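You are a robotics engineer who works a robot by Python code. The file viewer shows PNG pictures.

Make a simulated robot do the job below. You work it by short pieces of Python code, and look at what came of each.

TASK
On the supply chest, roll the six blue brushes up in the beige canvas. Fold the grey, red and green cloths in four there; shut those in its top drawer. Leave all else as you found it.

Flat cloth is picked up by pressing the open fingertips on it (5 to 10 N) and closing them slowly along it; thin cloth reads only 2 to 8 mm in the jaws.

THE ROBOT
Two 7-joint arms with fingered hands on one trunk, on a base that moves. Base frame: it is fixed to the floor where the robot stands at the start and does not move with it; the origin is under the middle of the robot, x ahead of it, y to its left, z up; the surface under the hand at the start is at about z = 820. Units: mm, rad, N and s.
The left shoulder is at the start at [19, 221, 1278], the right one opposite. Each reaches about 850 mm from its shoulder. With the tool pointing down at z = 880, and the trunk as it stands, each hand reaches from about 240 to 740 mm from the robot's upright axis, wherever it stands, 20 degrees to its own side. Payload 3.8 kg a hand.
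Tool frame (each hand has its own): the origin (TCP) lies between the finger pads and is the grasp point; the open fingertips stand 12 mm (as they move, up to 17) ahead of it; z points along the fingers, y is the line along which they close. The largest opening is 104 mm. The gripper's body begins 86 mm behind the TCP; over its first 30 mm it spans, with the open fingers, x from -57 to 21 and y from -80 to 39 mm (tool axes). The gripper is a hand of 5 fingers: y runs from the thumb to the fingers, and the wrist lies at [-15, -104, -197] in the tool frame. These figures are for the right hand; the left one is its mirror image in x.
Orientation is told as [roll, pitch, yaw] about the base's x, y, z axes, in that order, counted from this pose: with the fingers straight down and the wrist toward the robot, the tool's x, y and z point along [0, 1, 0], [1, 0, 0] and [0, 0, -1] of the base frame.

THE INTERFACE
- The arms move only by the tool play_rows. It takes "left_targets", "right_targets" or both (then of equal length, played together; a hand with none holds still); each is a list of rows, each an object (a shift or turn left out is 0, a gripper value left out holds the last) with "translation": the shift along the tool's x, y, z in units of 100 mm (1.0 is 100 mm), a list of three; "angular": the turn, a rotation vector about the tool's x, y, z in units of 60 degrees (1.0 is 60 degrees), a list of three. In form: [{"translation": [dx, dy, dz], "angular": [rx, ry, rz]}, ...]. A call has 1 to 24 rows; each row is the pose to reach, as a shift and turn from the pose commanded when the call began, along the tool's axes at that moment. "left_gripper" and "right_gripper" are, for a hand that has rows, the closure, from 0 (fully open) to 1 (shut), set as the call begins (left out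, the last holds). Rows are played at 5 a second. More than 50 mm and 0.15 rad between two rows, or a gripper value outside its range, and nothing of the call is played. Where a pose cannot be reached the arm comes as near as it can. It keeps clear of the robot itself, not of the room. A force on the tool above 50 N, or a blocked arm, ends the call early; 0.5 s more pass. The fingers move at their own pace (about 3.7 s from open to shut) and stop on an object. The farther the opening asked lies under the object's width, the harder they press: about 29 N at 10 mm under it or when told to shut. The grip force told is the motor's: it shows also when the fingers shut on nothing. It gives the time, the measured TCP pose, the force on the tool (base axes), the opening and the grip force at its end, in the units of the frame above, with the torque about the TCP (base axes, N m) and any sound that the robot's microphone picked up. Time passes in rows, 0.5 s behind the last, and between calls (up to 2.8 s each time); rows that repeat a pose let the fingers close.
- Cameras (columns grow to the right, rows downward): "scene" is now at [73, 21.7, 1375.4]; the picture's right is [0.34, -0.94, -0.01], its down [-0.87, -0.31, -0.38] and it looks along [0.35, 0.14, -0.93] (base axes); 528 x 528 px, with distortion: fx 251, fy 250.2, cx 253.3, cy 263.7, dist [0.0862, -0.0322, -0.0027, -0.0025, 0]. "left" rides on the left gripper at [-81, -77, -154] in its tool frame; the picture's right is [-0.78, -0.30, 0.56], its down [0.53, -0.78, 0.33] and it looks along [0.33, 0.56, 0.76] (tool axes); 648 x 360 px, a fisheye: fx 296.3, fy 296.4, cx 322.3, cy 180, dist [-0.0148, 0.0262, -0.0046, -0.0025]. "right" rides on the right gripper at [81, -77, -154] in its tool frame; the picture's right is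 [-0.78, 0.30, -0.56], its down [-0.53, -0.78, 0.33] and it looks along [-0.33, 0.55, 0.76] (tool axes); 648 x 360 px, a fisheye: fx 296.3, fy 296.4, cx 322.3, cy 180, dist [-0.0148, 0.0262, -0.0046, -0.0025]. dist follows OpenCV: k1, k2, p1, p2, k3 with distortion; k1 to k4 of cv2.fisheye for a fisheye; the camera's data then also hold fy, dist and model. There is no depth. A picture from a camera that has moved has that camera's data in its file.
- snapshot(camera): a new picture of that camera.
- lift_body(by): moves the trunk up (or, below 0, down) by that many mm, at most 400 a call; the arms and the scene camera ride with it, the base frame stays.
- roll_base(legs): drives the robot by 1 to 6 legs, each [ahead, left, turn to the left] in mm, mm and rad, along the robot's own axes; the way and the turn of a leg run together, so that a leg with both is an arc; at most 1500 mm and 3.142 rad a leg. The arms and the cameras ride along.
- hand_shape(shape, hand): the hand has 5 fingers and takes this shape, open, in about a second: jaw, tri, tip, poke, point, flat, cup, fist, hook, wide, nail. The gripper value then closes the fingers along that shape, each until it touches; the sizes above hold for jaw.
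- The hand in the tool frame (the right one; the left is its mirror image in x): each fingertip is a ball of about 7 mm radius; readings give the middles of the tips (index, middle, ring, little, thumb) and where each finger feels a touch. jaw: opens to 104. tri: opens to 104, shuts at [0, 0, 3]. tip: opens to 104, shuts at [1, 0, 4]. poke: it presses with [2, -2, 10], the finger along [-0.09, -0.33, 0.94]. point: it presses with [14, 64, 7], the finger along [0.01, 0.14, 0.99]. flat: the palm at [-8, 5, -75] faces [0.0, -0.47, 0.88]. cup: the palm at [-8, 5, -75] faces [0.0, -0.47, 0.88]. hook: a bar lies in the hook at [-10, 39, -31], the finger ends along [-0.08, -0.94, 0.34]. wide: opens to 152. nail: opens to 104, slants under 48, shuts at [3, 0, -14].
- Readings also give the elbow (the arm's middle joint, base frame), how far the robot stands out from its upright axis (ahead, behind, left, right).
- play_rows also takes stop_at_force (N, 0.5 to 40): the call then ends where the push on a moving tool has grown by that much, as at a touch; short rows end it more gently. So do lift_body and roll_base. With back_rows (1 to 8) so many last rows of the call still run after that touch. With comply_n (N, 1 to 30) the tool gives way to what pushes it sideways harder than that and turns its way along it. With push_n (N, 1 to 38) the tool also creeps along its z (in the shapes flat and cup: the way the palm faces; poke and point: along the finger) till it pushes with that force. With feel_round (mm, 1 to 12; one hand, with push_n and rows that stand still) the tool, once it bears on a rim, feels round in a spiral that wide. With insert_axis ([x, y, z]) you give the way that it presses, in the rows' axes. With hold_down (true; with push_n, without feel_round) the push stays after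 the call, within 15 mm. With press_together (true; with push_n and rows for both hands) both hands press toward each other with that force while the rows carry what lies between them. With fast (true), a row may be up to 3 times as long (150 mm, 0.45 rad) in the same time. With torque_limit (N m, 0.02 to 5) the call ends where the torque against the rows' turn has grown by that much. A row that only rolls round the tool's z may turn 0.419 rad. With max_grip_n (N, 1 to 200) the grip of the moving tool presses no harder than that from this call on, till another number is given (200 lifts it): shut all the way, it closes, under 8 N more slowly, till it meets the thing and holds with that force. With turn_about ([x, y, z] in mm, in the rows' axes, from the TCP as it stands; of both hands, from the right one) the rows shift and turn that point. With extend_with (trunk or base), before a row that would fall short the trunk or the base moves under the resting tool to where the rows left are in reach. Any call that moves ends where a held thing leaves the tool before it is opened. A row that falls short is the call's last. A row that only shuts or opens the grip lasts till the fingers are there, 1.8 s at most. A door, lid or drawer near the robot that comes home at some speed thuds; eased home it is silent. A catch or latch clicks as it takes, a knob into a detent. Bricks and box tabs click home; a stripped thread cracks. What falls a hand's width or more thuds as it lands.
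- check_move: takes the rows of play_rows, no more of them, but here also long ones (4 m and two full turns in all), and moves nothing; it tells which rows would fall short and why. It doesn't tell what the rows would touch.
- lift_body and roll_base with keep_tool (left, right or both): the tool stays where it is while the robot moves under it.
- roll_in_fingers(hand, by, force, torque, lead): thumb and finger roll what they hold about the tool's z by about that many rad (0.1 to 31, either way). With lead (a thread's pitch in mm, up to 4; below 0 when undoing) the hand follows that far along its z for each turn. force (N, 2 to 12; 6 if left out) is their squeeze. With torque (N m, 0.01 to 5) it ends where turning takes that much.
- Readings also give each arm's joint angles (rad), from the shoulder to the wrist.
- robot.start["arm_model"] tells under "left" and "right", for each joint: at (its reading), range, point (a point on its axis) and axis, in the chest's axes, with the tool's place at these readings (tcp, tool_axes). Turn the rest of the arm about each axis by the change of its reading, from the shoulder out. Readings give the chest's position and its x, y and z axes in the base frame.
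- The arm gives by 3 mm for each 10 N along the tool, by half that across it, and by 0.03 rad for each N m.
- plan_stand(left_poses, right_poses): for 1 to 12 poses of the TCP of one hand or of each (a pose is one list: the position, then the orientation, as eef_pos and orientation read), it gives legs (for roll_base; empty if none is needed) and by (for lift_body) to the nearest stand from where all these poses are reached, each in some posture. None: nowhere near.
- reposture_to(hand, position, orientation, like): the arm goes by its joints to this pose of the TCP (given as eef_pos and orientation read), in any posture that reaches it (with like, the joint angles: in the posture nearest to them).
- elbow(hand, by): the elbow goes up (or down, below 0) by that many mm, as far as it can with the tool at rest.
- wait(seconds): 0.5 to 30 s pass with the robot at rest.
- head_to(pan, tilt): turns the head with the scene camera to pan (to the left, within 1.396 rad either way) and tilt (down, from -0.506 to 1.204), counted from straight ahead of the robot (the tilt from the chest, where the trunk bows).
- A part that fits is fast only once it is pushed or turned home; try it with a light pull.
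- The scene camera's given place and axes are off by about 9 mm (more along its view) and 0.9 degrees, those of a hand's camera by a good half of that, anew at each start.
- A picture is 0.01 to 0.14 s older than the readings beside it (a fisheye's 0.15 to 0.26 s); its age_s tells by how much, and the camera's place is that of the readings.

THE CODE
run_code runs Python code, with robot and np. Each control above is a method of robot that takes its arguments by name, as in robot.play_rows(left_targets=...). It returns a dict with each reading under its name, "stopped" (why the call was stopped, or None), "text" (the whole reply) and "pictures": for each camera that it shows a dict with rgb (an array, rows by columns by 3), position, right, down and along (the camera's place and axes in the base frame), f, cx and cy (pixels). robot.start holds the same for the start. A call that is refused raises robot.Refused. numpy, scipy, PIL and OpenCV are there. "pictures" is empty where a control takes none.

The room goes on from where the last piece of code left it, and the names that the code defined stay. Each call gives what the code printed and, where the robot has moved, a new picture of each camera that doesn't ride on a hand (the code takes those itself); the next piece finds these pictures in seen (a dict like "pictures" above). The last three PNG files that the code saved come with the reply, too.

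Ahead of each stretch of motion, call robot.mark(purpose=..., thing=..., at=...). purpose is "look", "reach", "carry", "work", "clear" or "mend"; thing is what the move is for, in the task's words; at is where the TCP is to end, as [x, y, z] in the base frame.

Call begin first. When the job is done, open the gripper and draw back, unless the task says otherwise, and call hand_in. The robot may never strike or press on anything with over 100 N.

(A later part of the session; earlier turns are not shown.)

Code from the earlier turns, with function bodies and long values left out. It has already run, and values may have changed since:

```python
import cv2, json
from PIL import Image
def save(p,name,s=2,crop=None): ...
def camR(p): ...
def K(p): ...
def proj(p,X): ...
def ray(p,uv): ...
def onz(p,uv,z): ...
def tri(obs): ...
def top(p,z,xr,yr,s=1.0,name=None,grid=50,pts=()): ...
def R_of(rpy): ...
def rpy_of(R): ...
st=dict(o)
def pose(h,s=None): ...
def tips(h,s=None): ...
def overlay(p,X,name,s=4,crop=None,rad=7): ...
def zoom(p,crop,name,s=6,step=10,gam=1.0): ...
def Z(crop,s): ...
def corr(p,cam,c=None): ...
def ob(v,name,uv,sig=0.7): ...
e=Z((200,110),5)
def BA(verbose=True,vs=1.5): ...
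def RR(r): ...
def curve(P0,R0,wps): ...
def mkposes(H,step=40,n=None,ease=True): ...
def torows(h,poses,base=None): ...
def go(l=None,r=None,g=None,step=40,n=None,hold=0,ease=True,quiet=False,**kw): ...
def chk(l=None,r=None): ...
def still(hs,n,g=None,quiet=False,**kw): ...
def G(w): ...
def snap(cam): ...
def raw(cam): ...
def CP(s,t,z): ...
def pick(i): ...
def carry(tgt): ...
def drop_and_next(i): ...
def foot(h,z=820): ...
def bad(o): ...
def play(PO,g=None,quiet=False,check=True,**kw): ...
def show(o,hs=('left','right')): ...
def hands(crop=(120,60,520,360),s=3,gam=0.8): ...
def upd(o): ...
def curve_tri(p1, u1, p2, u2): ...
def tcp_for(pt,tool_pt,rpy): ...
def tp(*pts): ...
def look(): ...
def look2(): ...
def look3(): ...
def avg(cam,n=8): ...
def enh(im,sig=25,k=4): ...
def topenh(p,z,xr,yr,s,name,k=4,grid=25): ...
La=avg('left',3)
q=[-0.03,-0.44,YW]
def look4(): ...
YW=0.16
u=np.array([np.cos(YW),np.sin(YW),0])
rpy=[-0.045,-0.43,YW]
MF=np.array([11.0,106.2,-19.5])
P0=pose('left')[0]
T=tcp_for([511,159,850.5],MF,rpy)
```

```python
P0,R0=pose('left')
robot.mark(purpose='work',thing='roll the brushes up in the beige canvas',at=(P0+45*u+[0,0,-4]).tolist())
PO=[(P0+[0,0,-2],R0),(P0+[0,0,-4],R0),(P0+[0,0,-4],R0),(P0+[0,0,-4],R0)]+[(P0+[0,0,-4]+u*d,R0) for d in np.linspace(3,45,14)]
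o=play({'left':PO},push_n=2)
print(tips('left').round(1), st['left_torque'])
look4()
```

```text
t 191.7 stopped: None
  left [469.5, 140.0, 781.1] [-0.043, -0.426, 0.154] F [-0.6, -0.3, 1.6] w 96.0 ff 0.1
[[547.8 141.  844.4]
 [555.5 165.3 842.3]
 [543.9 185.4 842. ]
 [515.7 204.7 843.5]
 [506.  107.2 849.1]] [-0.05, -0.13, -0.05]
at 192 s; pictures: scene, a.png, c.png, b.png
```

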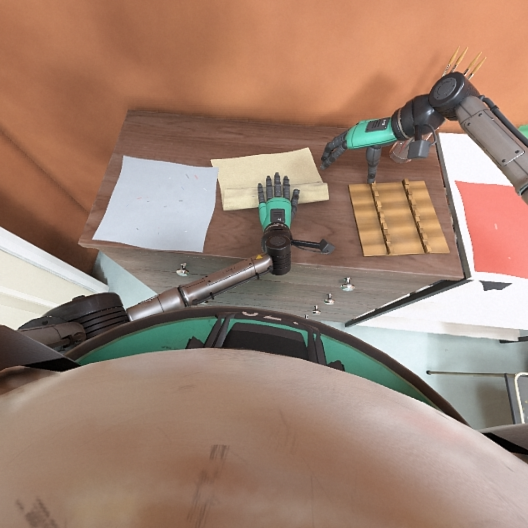

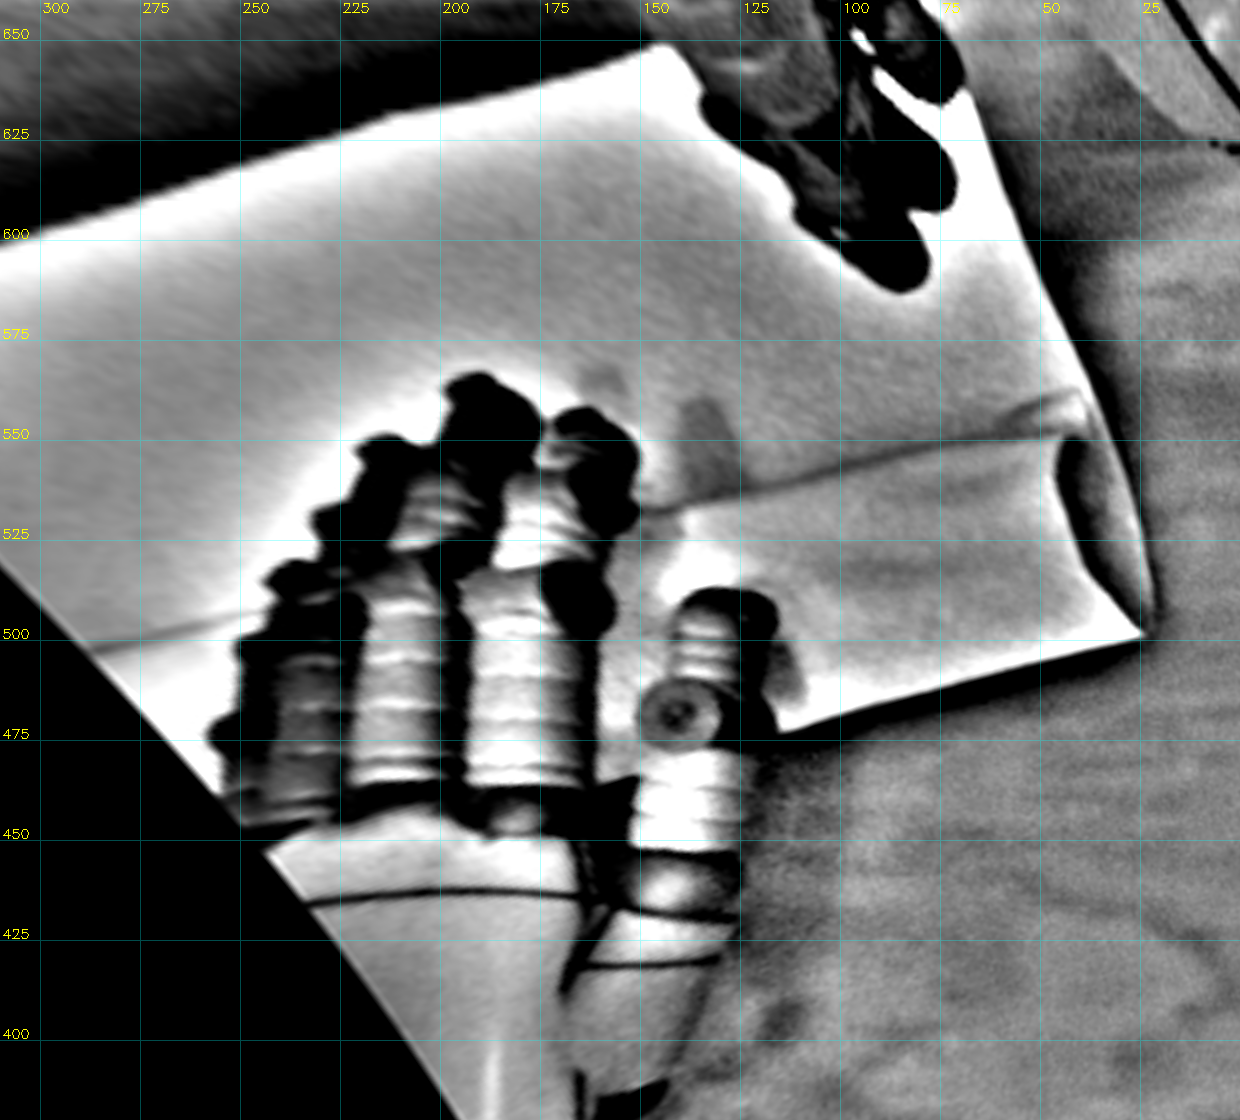

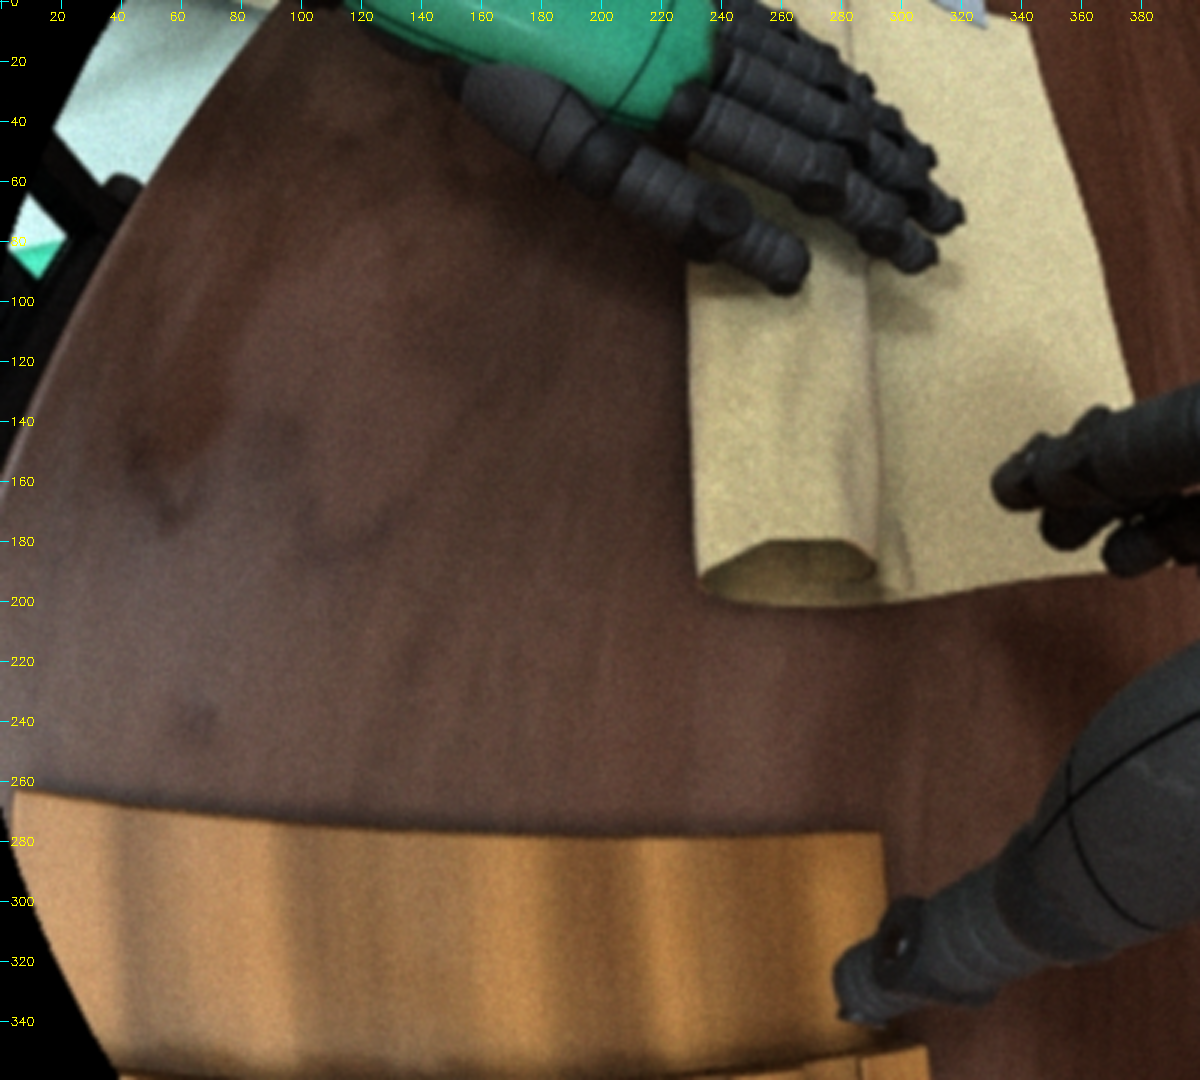

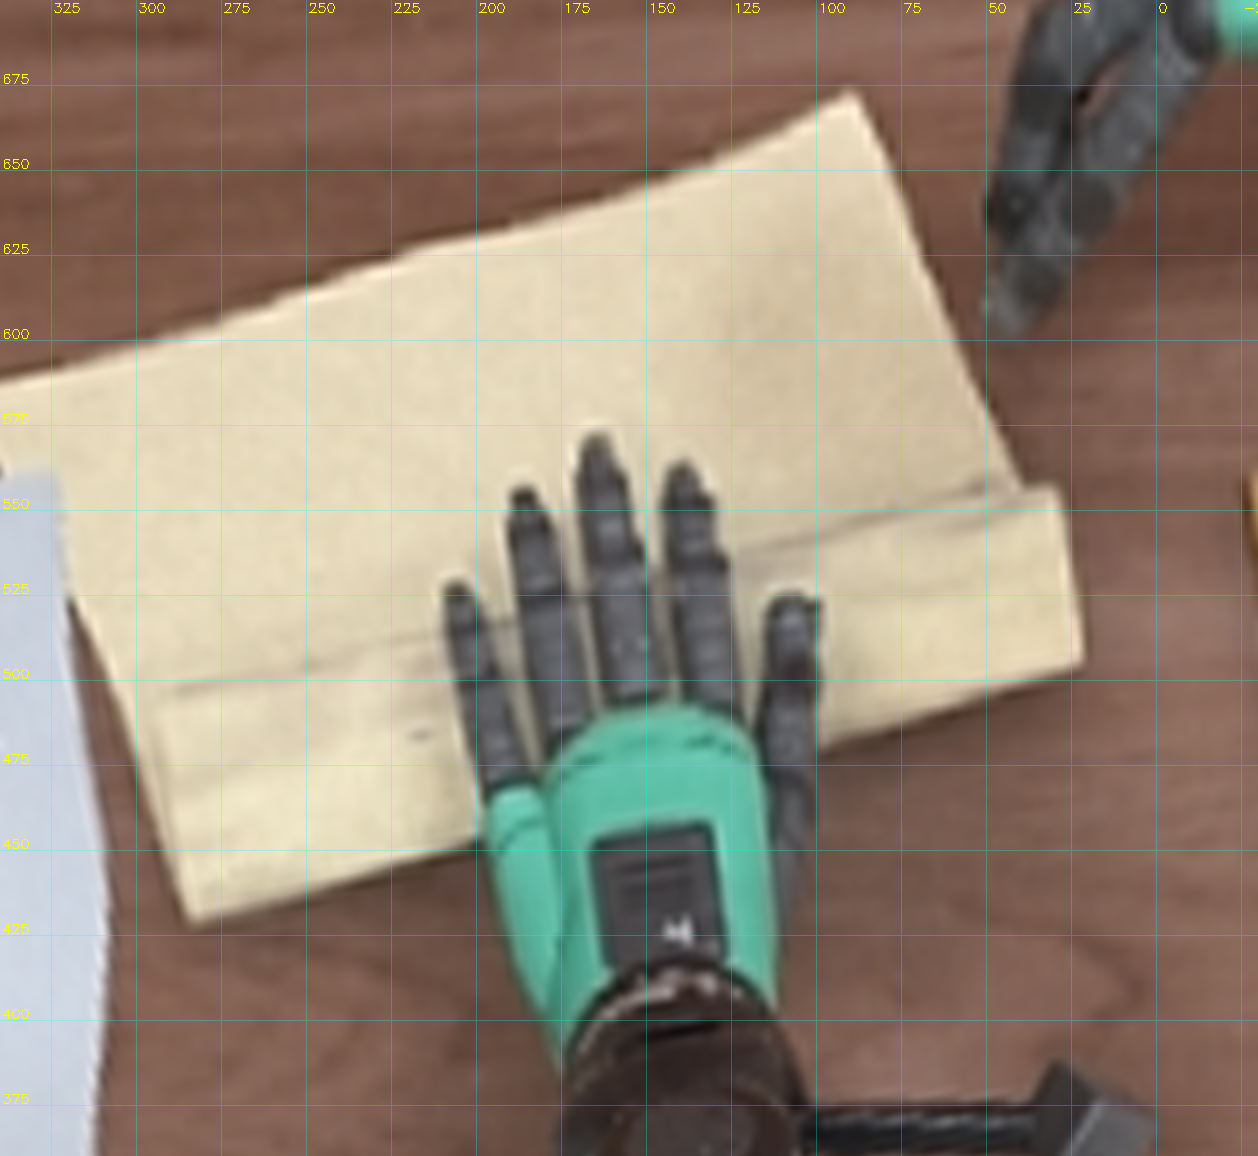

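```python
Ra=avg('right',10)
zoom(Ra,(215,165,325,220),'a.png',11,10,1.0)
q=dict(Ra); e=enh(Ra['rgb'],6,4); q['rgb']=np.dstack([e]*3)
zoom(q,(215,165,325,220),'b.png',11,10,1.0)
print(Ra['position'])
La=avg('left',4)
zoom(La,(240,0,480,200),'c.png',5,20,1.0)
print(La['position'])
```

```text
Traceback (most recent call last):
  File "code67", line 3, in <module>
    zoom(Ra,(215,165,325,220),'a.png',11,10,1.0)
    ~~~~^^^^^^^^^^^^^^^^^^^^^^^^^^^^^^^^^^^^^^^^
  File "code5", line 10, in zoom
    Image.fromarray(g).save(name)
    ~~~~~~~~~~~~~~~^^^
TypeError: Cannot handle this data type: (1, 1, 3), <f4
at 192 s; pictures: none, as the robot has not moved
```

```python
def u8(p):
    q=dict(p); q['rgb']=np.clip(p['rgb'],0,255).astype(np.uint8); return q
zoom(u8(Ra),(215,165,325,220),'a.png',11,10,1.0)
q=dict(Ra); e=enh(Ra['rgb'],6,4); q['rgb']=np.dstack([e]*3)
zoom(u8(q),(215,165,325,220),'b.png',11,10,1.0)
print(Ra['position'])
La=avg('left',4)
zoom(u8(La),(240,0,480,200),'c.png',5,20,1.0)
print(La['position'])
```

```text
[ 457.258  -52.939 1027.874]
[347.675  49.668 891.187]
at 192 s; pictures: a.png, b.png, c.png
```

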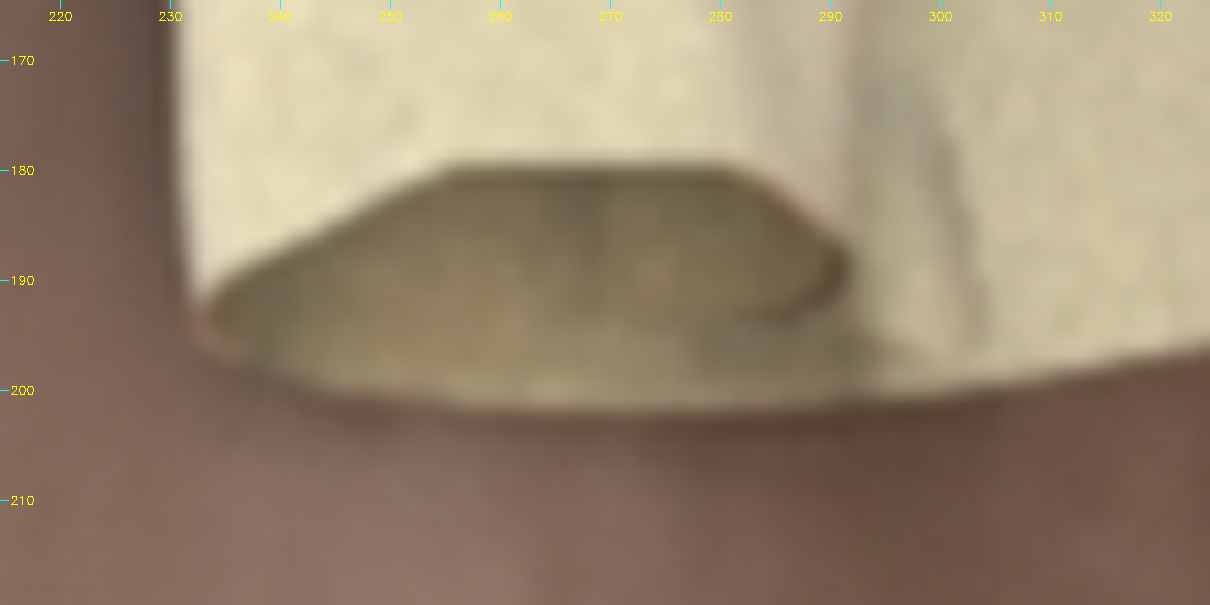

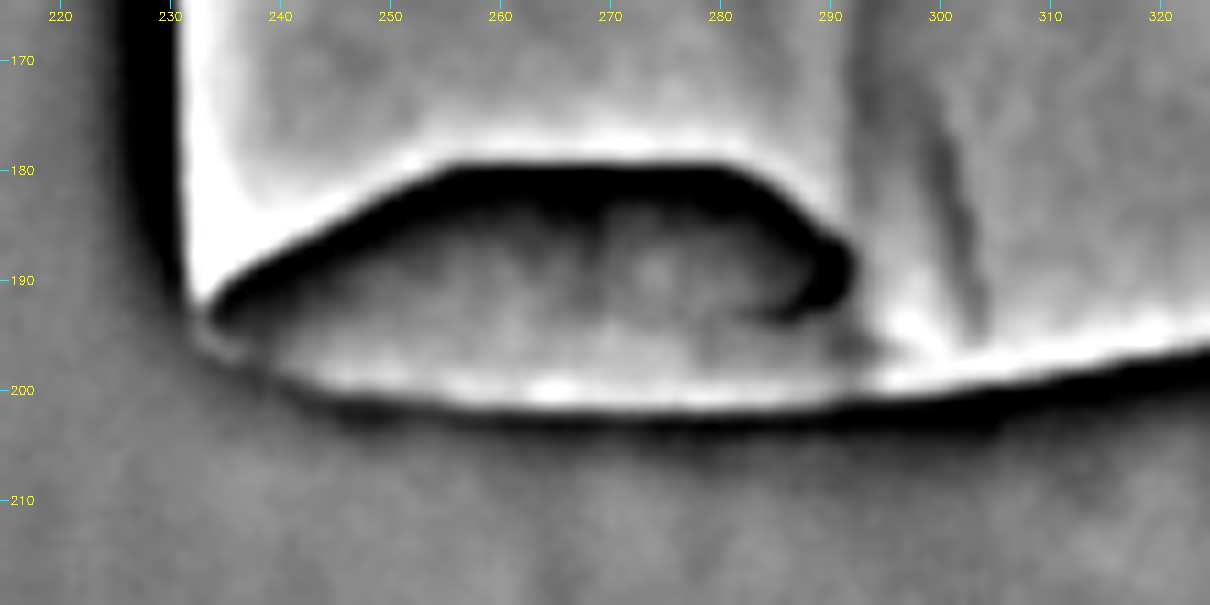

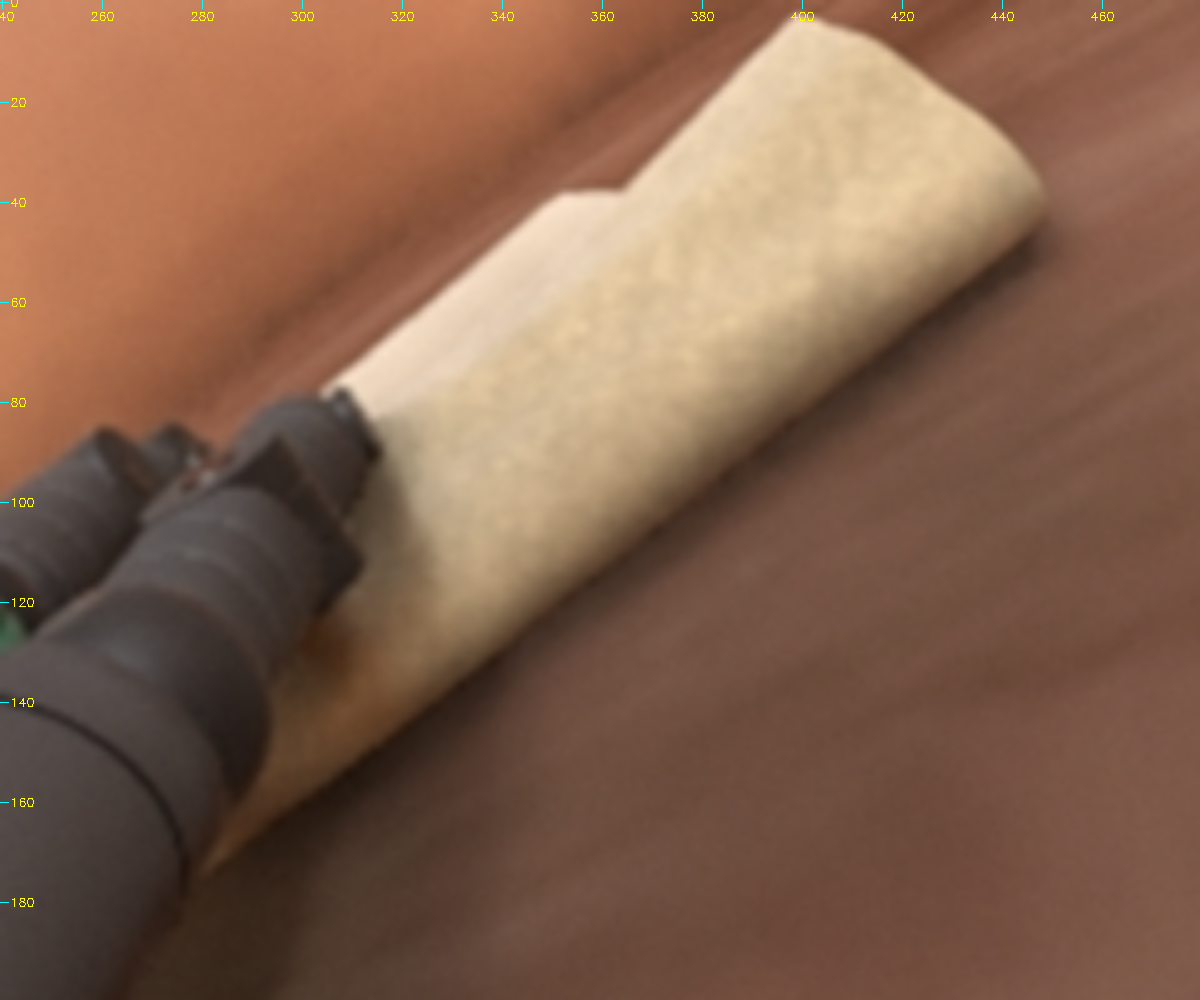

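```python
am=robot.start['arm_model']['left']
print([ (j['range']) for j in am['joints']] if isinstance(am,dict) and 'joints' in am else am)
P0,R0=pose('left')
for X in (470,520,580):
  for p in (0.5,0.7,0.9,1.1):
    PO=[(P0+[0,0,90],R0),(np.array([493,160,880.]),R_of([0,-0.1,0.28])),(np.array([493,160,835.]),R_of([0,-0.1,0.28])),(np.array([X,160,845.]),R_of([0,p/2,0.1])),(np.array([X,160,850.]),R_of([0,p,0.1]))]
    t=robot.check_move(left_targets=torows('left',PO,(P0,R0)))['text']
    print(X,p,t[:300].replace('\n',' | '))
```

```text
{'at': [-0.93462, 0.93864, -0.20438, 2.47034, -0.31608, -0.89745, 1.13307], 'range': [[-1.15192, 2.96706], [-0.40143, 2.56563], [-2.56563, 2.56563], [0.03491, 2.51327], [-2.86234, 2.86234], [-2.00713, 2.00713], [-3.00197, 3.00197]], 'point': [[39.9, 152.0, 0.3], [39.9, 221.0, 0.3], [-1.8, 291.7, -30.5], [-85.6, 453.1, -128.4], [-15.5, 391.0, -184.3], [130.0, 233.5, -245.7], [164.7, 233.7, -288.3]], 'axis': [[0.0, -1.0, -0.0001], [0.5941, 0.0001, -0.8044], [0.4753, -0.8068, 0.351], [-0.756, -0.5786, -0.3062], [-0.6521, 0.7063, 0.2755], [-0.7008, -0.4231, -0.5743], [-0.6326, -0.0033, 0.7745]], 'slides': [False, False, False, False, False, False, False], 'tcp': [242.1, 219.3, -438.8], 'tool_axes': [[-0.0014, 1.0, 0.0031], [0.9992, 0.0013, 0.0391], [0.0391, 0.0032, -0.9992]]}
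470 0.5 every row is in reach | left fingertips at the last pose, as now bent (base frame): [[567.0, 158.0, 825.0], [571.0, 181.0, 816.0], [563.0, 203.0, 824.0], [548.0, 223.0, 845.0], [546.0, 131.0, 863.0]]
470 0.7 every row is in reach | left fingertips at the last pose, as now bent (base frame): [[560.0, 157.0, 807.0], [562.0, 181.0, 796.0], [556.0, 202.0, 805.0], [545.0, 223.0, 828.0], [547.0, 131.0, 848.0]]
470 0.9 every row is in reach | left fingertips at the last pose, as now bent (base frame): [[550.0, 156.0, 790.0], [550.0, 179.0, 779.0], [546.0, 201.0, 788.0], [539.0, 222.0, 812.0], [546.0, 131.0, 834.0]]
470 1.1 left hand would fall short: row 5 (row 5: the arm is stretched; short by 2.0 mm and 0.157 rad; the last pose is in reach with the trunk moved by -150.0 mm; with extend_with the robot looks for a place from which the rows are in reach) | left fingertips at the last pose, as now bent (base frame): [[537
520 0.5 every row is in reach | left fingertips at the last pose, as now bent (base frame): [[617.0, 158.0, 825.0], [621.0, 182.0, 816.0], [614.0, 203.0, 823.0], [598.0, 223.0, 845.0], [596.0, 131.0, 863.0]]
520 0.7 every row is in reach | left fingertips at the last pose, as now bent (base frame): [[610.0, 157.0, 806.0], [612.0, 181.0, 796.0], [606.0, 202.0, 805.0], [595.0, 223.0, 828.0], [597.0, 131.0, 848.0]]
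520 0.9 left hand would fall short: row 5 (row 5: the arm is stretched; short by 3.0 mm and 0.157 rad; the last pose is in reach with the trunk moved by -200.0 mm; with extend_with the robot looks for a place from which the rows are in reach) | left fingertips at the last pose, as now bent (base frame): [[600
520 1.1 left hand would fall short: row 5 (row 5: the arm is stretched; short by 3.0 mm and 0.367 rad; the last pose is in reach with the trunk moved by -250.0 mm; with extend_with the robot looks for a place from which the rows are in reach) | left fingertips at the last pose, as now bent (base frame): [[587
580 0.5 every row is in reach | left fingertips at the last pose, as now bent (base frame): [[677.0, 158.0, 825.0], [681.0, 182.0, 816.0], [674.0, 203.0, 823.0], [658.0, 224.0, 845.0], [656.0, 131.0, 863.0]]
580 0.7 left hand would fall short: row 5 (row 5: the arm is stretched; short by 4.0 mm and 0.244 rad; the last pose is in reach with the trunk moved by -200.0 mm; with extend_with the robot looks for a place from which the rows are in reach) | left fingertips at the last pose, as now bent (base frame): [[670
580 0.9 left hand would fall short: row 5 (row 5: the arm is stretched; short by 5.0 mm and 0.436 rad; the last pose is in reach with the trunk moved by -200.0 mm; with extend_with the robot looks for a place from which the rows are in reach) | left fingertips at the last pose, as now bent (base frame): [[660
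580 1.1 left hand would fall short: row 4, 5 (row 4: the arm is stretched; short by 9.0 mm and 0.07 rad; the last pose is in reach with the trunk moved by -300.0 mm; with extend_with the robot looks for a place from which the rows are in reach) | left fingertips at the last pose, as now bent (base frame): [[6
at 192 s; pictures: scene
```

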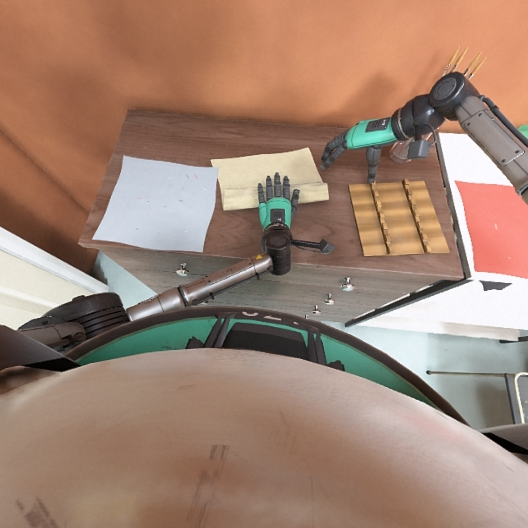

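```python
YW=0.28; u=np.array([np.cos(YW),np.sin(YW),0]); v=np.array([-u[1],u[0],0])
P0,R0=pose('left')
robot.mark(purpose='reach',thing='beige canvas roll',at=[495,158,835])
go(l=[(P0+[0,0,25],None),([492,157,872],[0,-0.08,YW])],step=25)
upd(robot.hand_shape(shape='jaw',hand='left')); show(st,('left',))
print(tips('left').round(1))
La=avg('left',3)
top(u8(La),828,(400,660),(10,320),3.6,'a.png',grid=25,pts=foot('left'))
zoom(raw('left'),(0,0,648,360),'b.png',2,40,1.0)
top(snap('scene'),830,(360,700),(-30,340),3.4,'c.png',grid=25)
```

```text
t 194.3 stopped: None
  left [492.3, 156.7, 871.2] [0.0, -0.077, 0.28] F [0.0, 0.1, -0.5] w 96.0 ff 0.1
t 195.2 stopped: None
  left [492.3, 157.1, 871.3] [0.002, -0.076, 0.281] F [0.1, 0.3, -0.4] w 100.0 ff 0.2
[[553.2 167.7 872.8]
 [548.6 184.7 872.1]
 [547.2 201.1 878.3]
 [536.6 215.8 897.1]
 [441.8 137.2 863.9]]
at 195 s; pictures: scene, a.png, b.png, c.png
```

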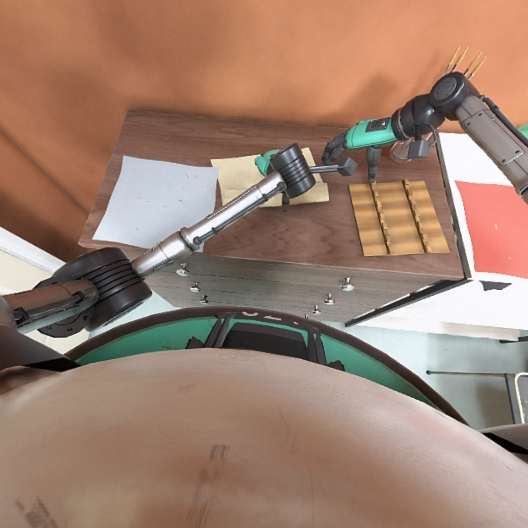

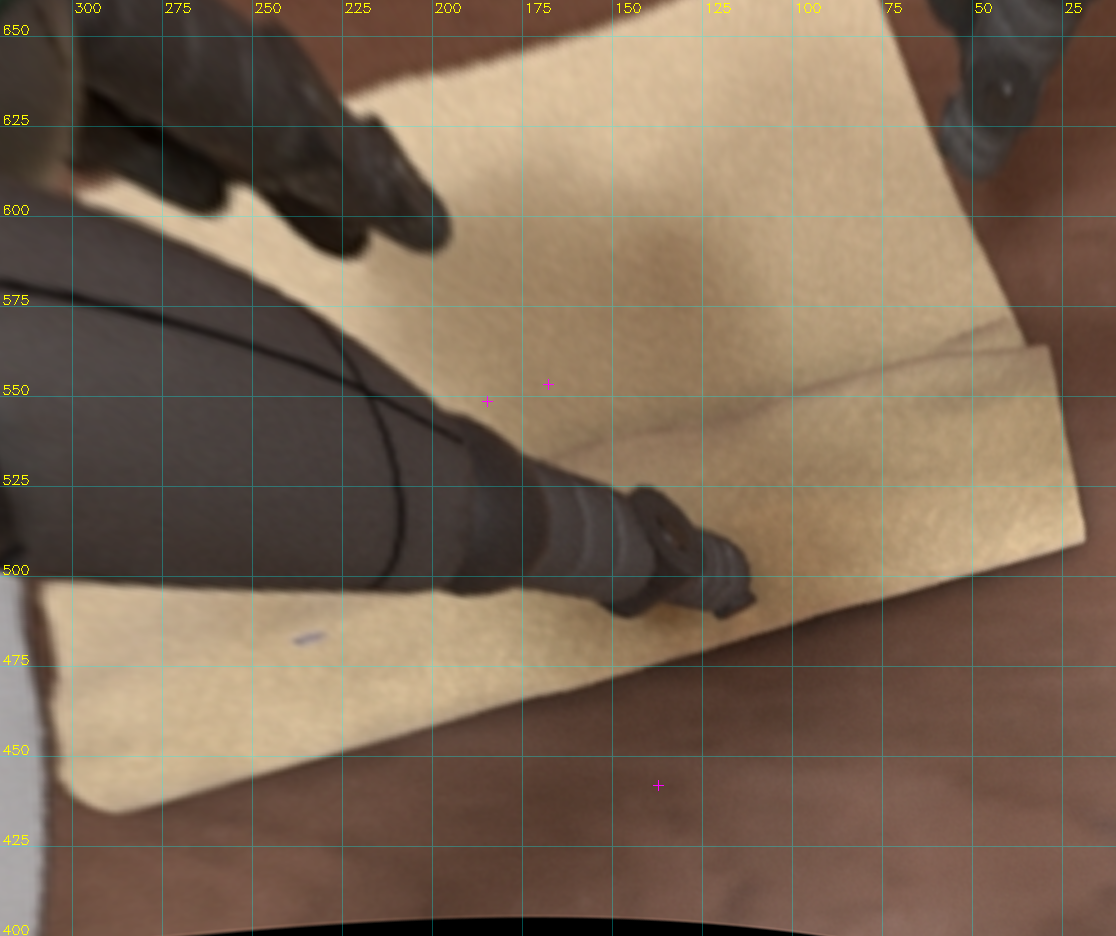

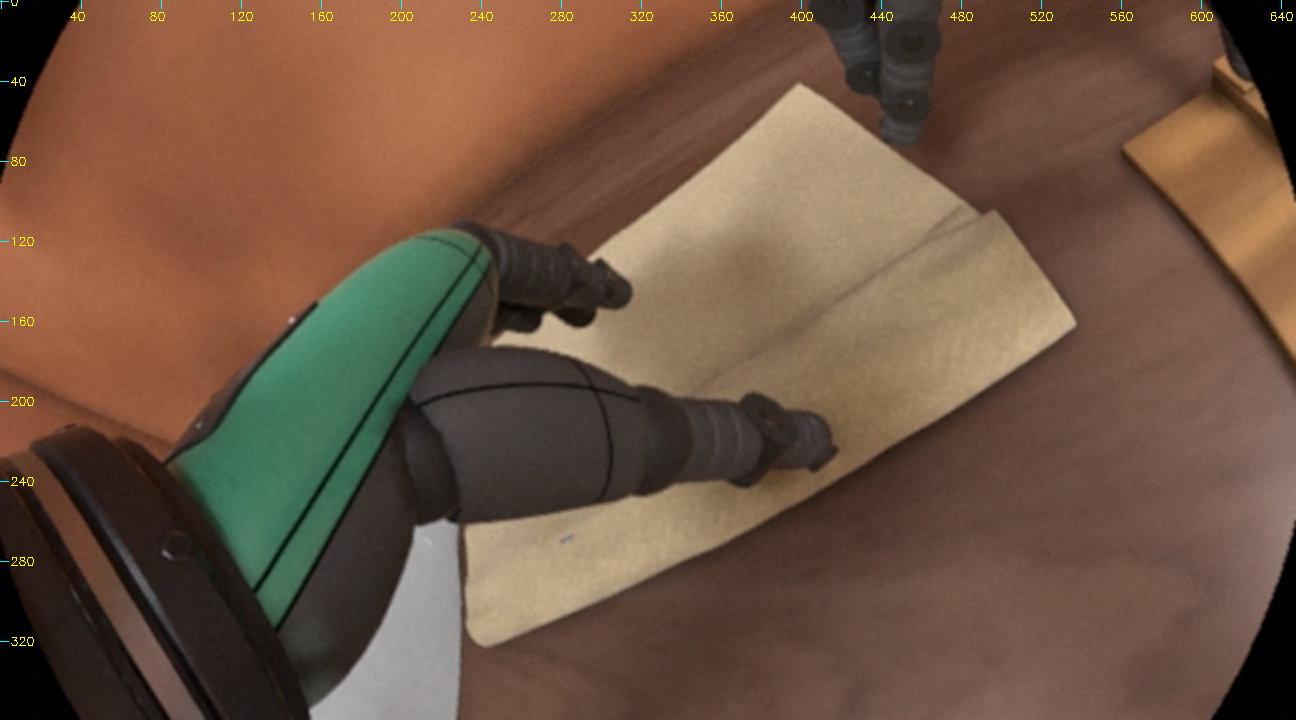

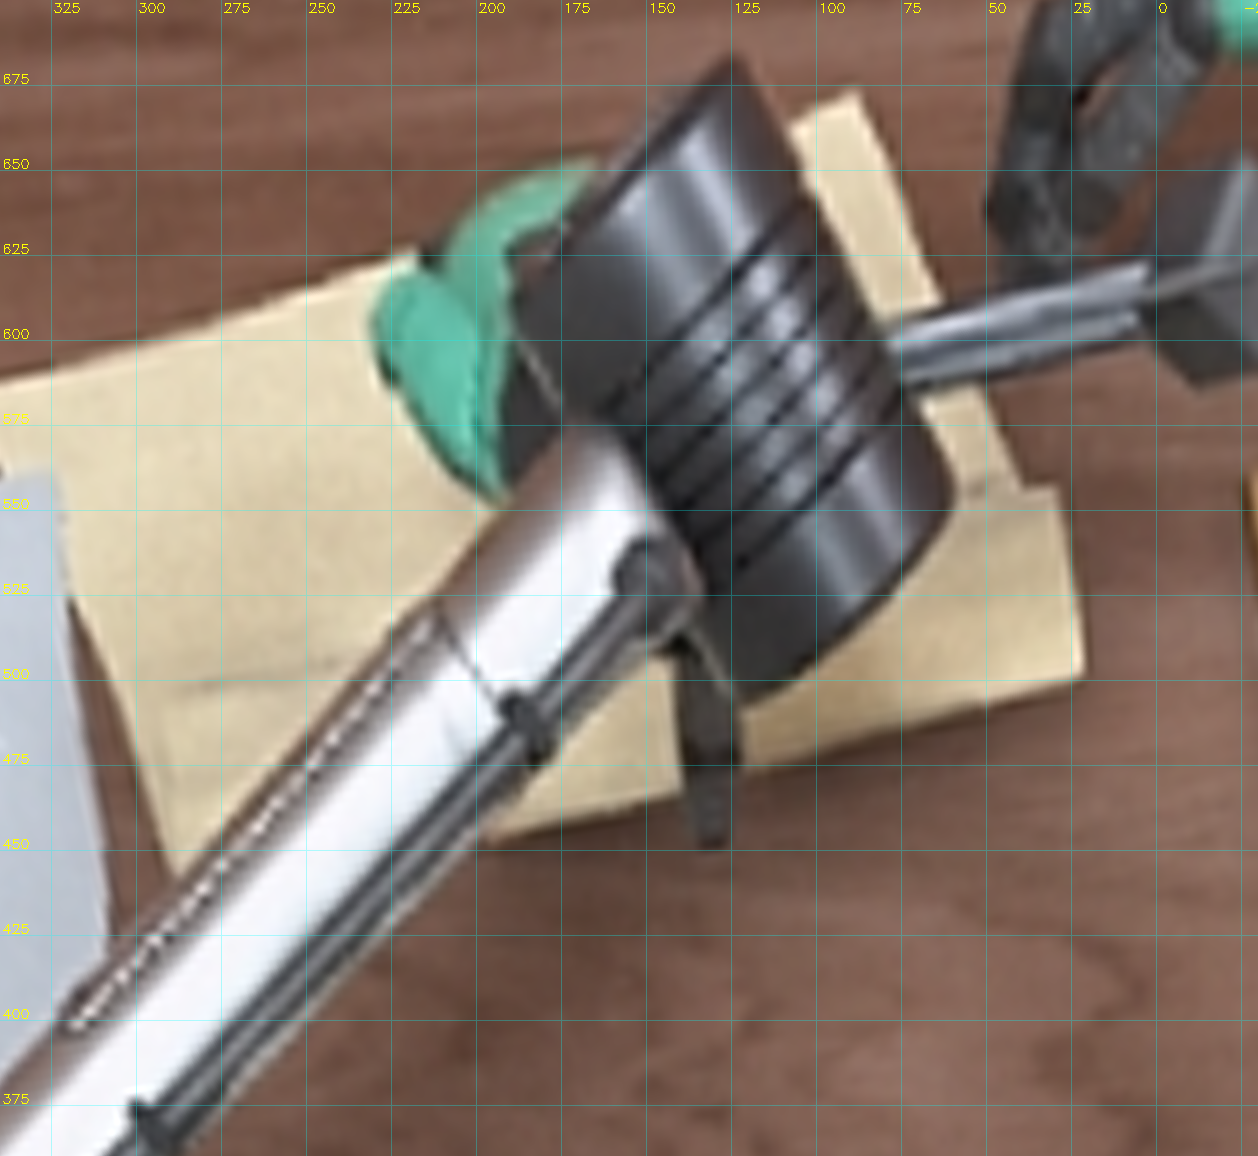

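```python
C=np.array([502,159.5,835.])
robot.mark(purpose='reach',thing='beige canvas roll',at=C.tolist())
go(l=[(C+[0,0,18],[0,-0.03,YW]),(C,[0,-0.02,YW])],g=G(78),step=9,max_grip_n=8)
print(tips('left').round(1))
def side():
    zoom(raw('right'),(120,0,400,240),'a.png',4.5 if False else 4,20,1.3)
    zoom(raw('left'),(160,20,600,360),'b.png',3,40,1.0)
side()
```

```text
t 196.8 stopped: None
  left [502.5, 159.2, 835.1] [0.002, -0.024, 0.281] F [-0.2, 0.0, 0.1] w 78.8 ff 0.1
[[548.8 165.7 832.3]
 [544.  182.1 832.3]
 [540.4 198.4 836.4]
 [536.5 213.6 851. ]
 [458.7 147.  831. ]]
at 197 s; pictures: scene, a.png, b.png
```

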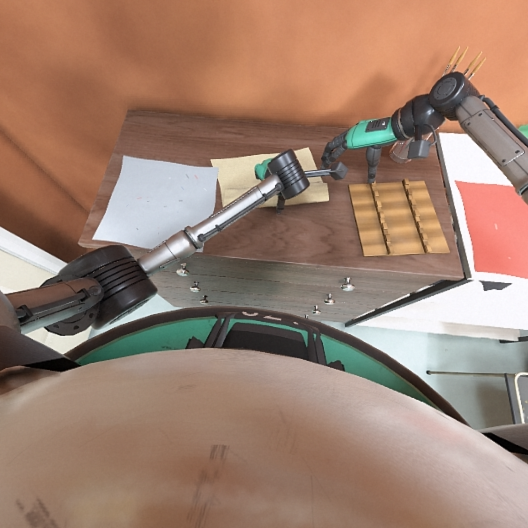

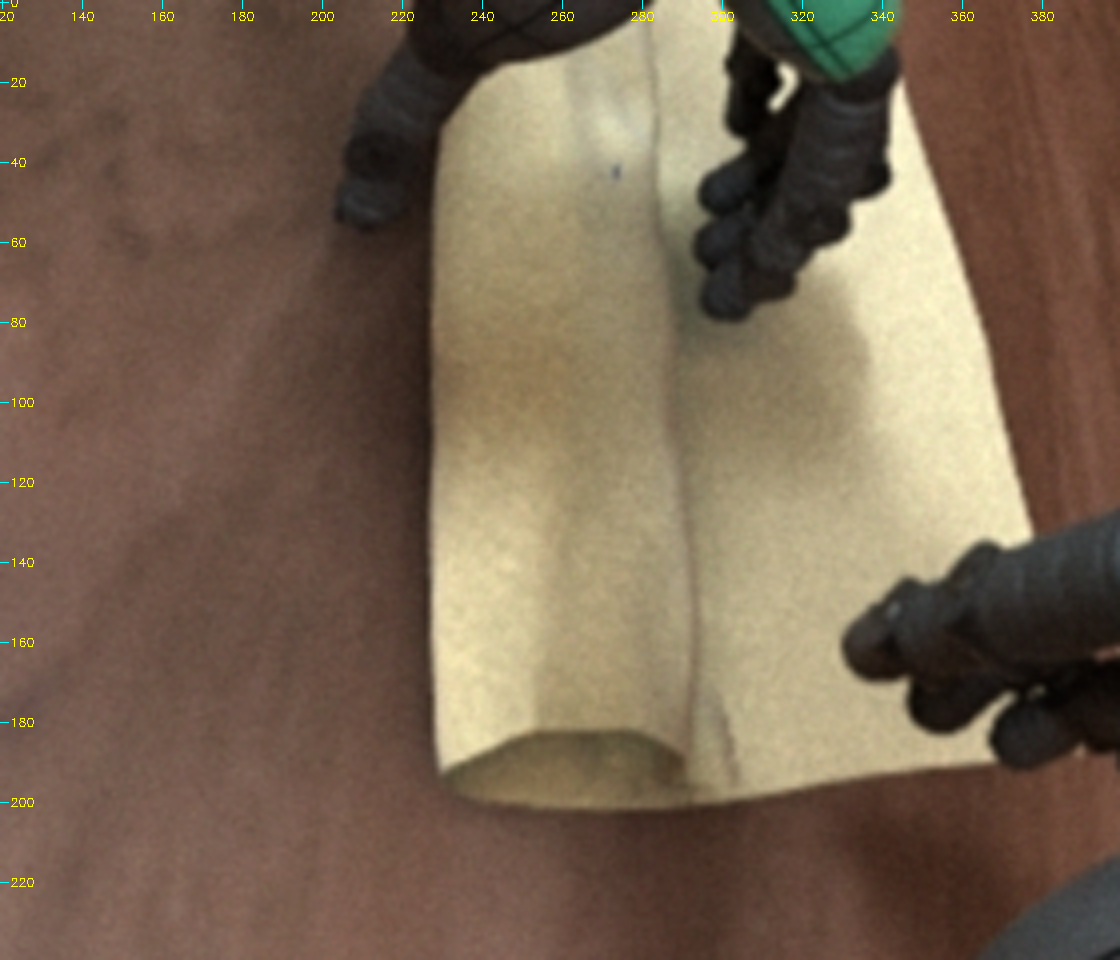

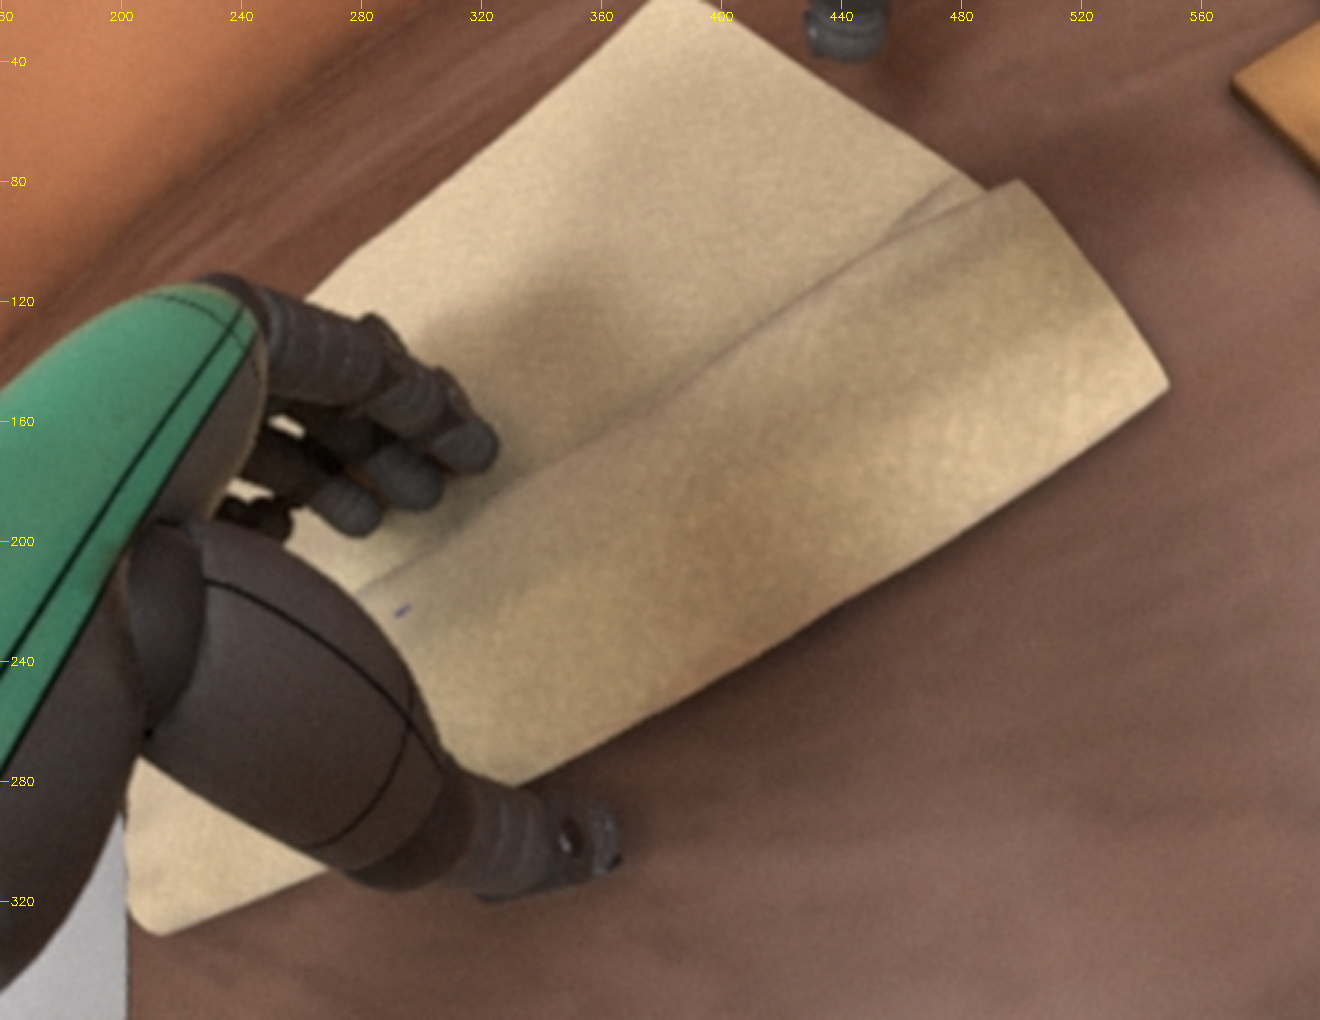

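```python
P0=pose('left')[0]
robot.mark(purpose='work',thing='roll the brushes up in the beige canvas',at=(P0+[0,0,6]).tolist())
PO=[]
ps=[-0.02,-0.02,-0.01,0.02,0.06,0.11,0.16,0.21,0.25,0.28,0.3]
for i,p in enumerate(ps):
    w=max(26,78-5.6*(i+0.5)); yf=w/2+7
    PO.append((np.array([P0[0],P0[1],834.2+max(0,yf*np.sin(p))]),R_of([0,p,YW])))
o=play({'left':PO},g=G(22),max_grip_n=8)
print(tips('left').round(1))
side()
```

```text
t 199.6 stopped: None
  left [502.5, 159.5, 840.7] [-0.002, 0.3, 0.281] F [0.4, 0.0, 1.0] w 18.3 ff 1.4
  * left_touch [None, None, None, None, [-0.6, -10.1, 4.3]]
[[515.8 156.5 832.5]
 [510.7 173.2 833.7]
 [503.6 188.5 837.9]
 [503.8 205.3 848.6]
 [486.3 153.7 844. ]]
at 200 s; pictures: scene, a.png, b.png
```

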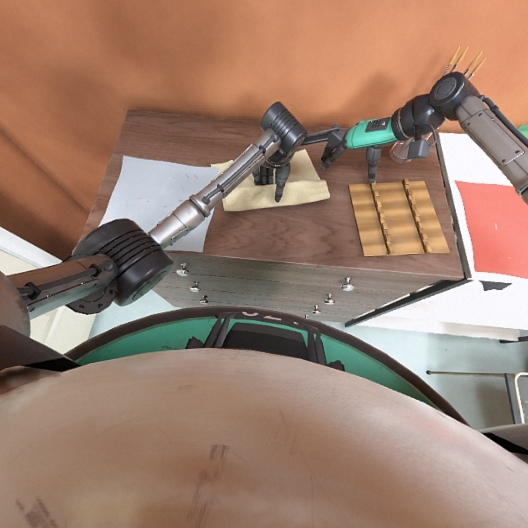

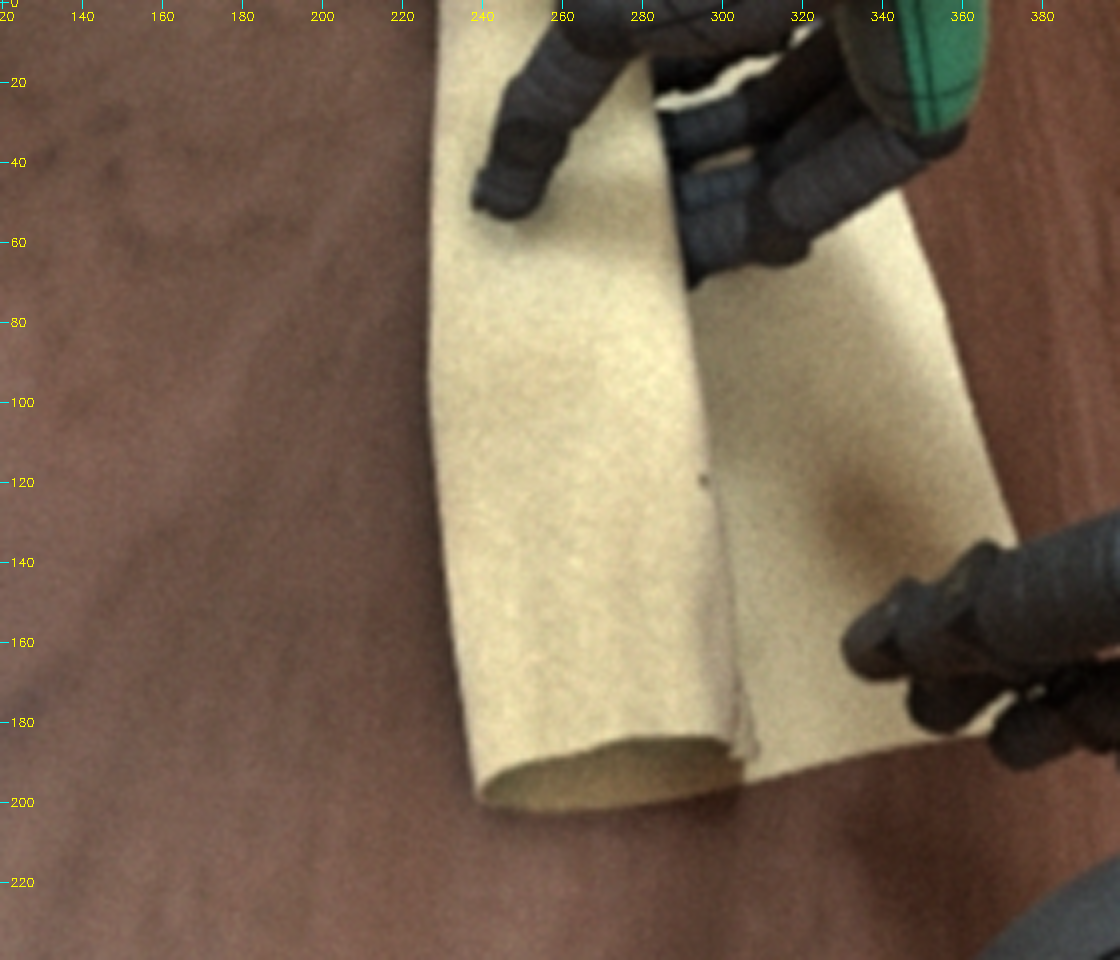

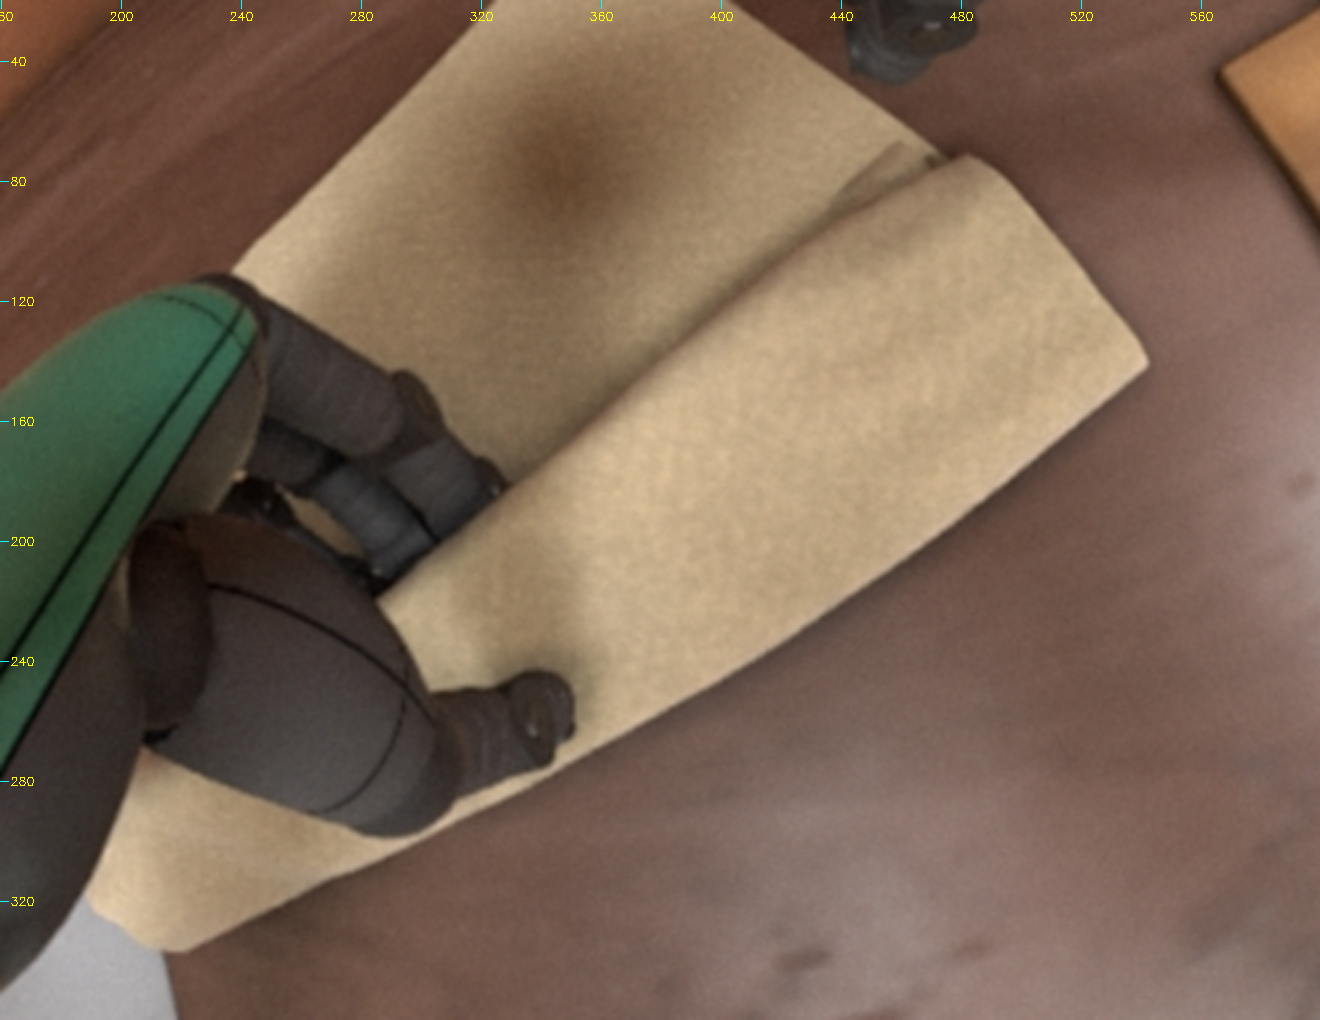

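```python
Ra=avg('right',6); La=avg('left',4)
_=topenh(Ra,824,(400,700),(0,330),3.6,'a.png')
top(u8(La),826,(400,700),(0,360),3.4,'b.png',grid=25,pts=foot('left'))
zoom(u8(Ra),(215,150,335,220),'c.png',10,10,1.0)
```

```text
at 200 s; pictures: a.png, b.png, c.png
```

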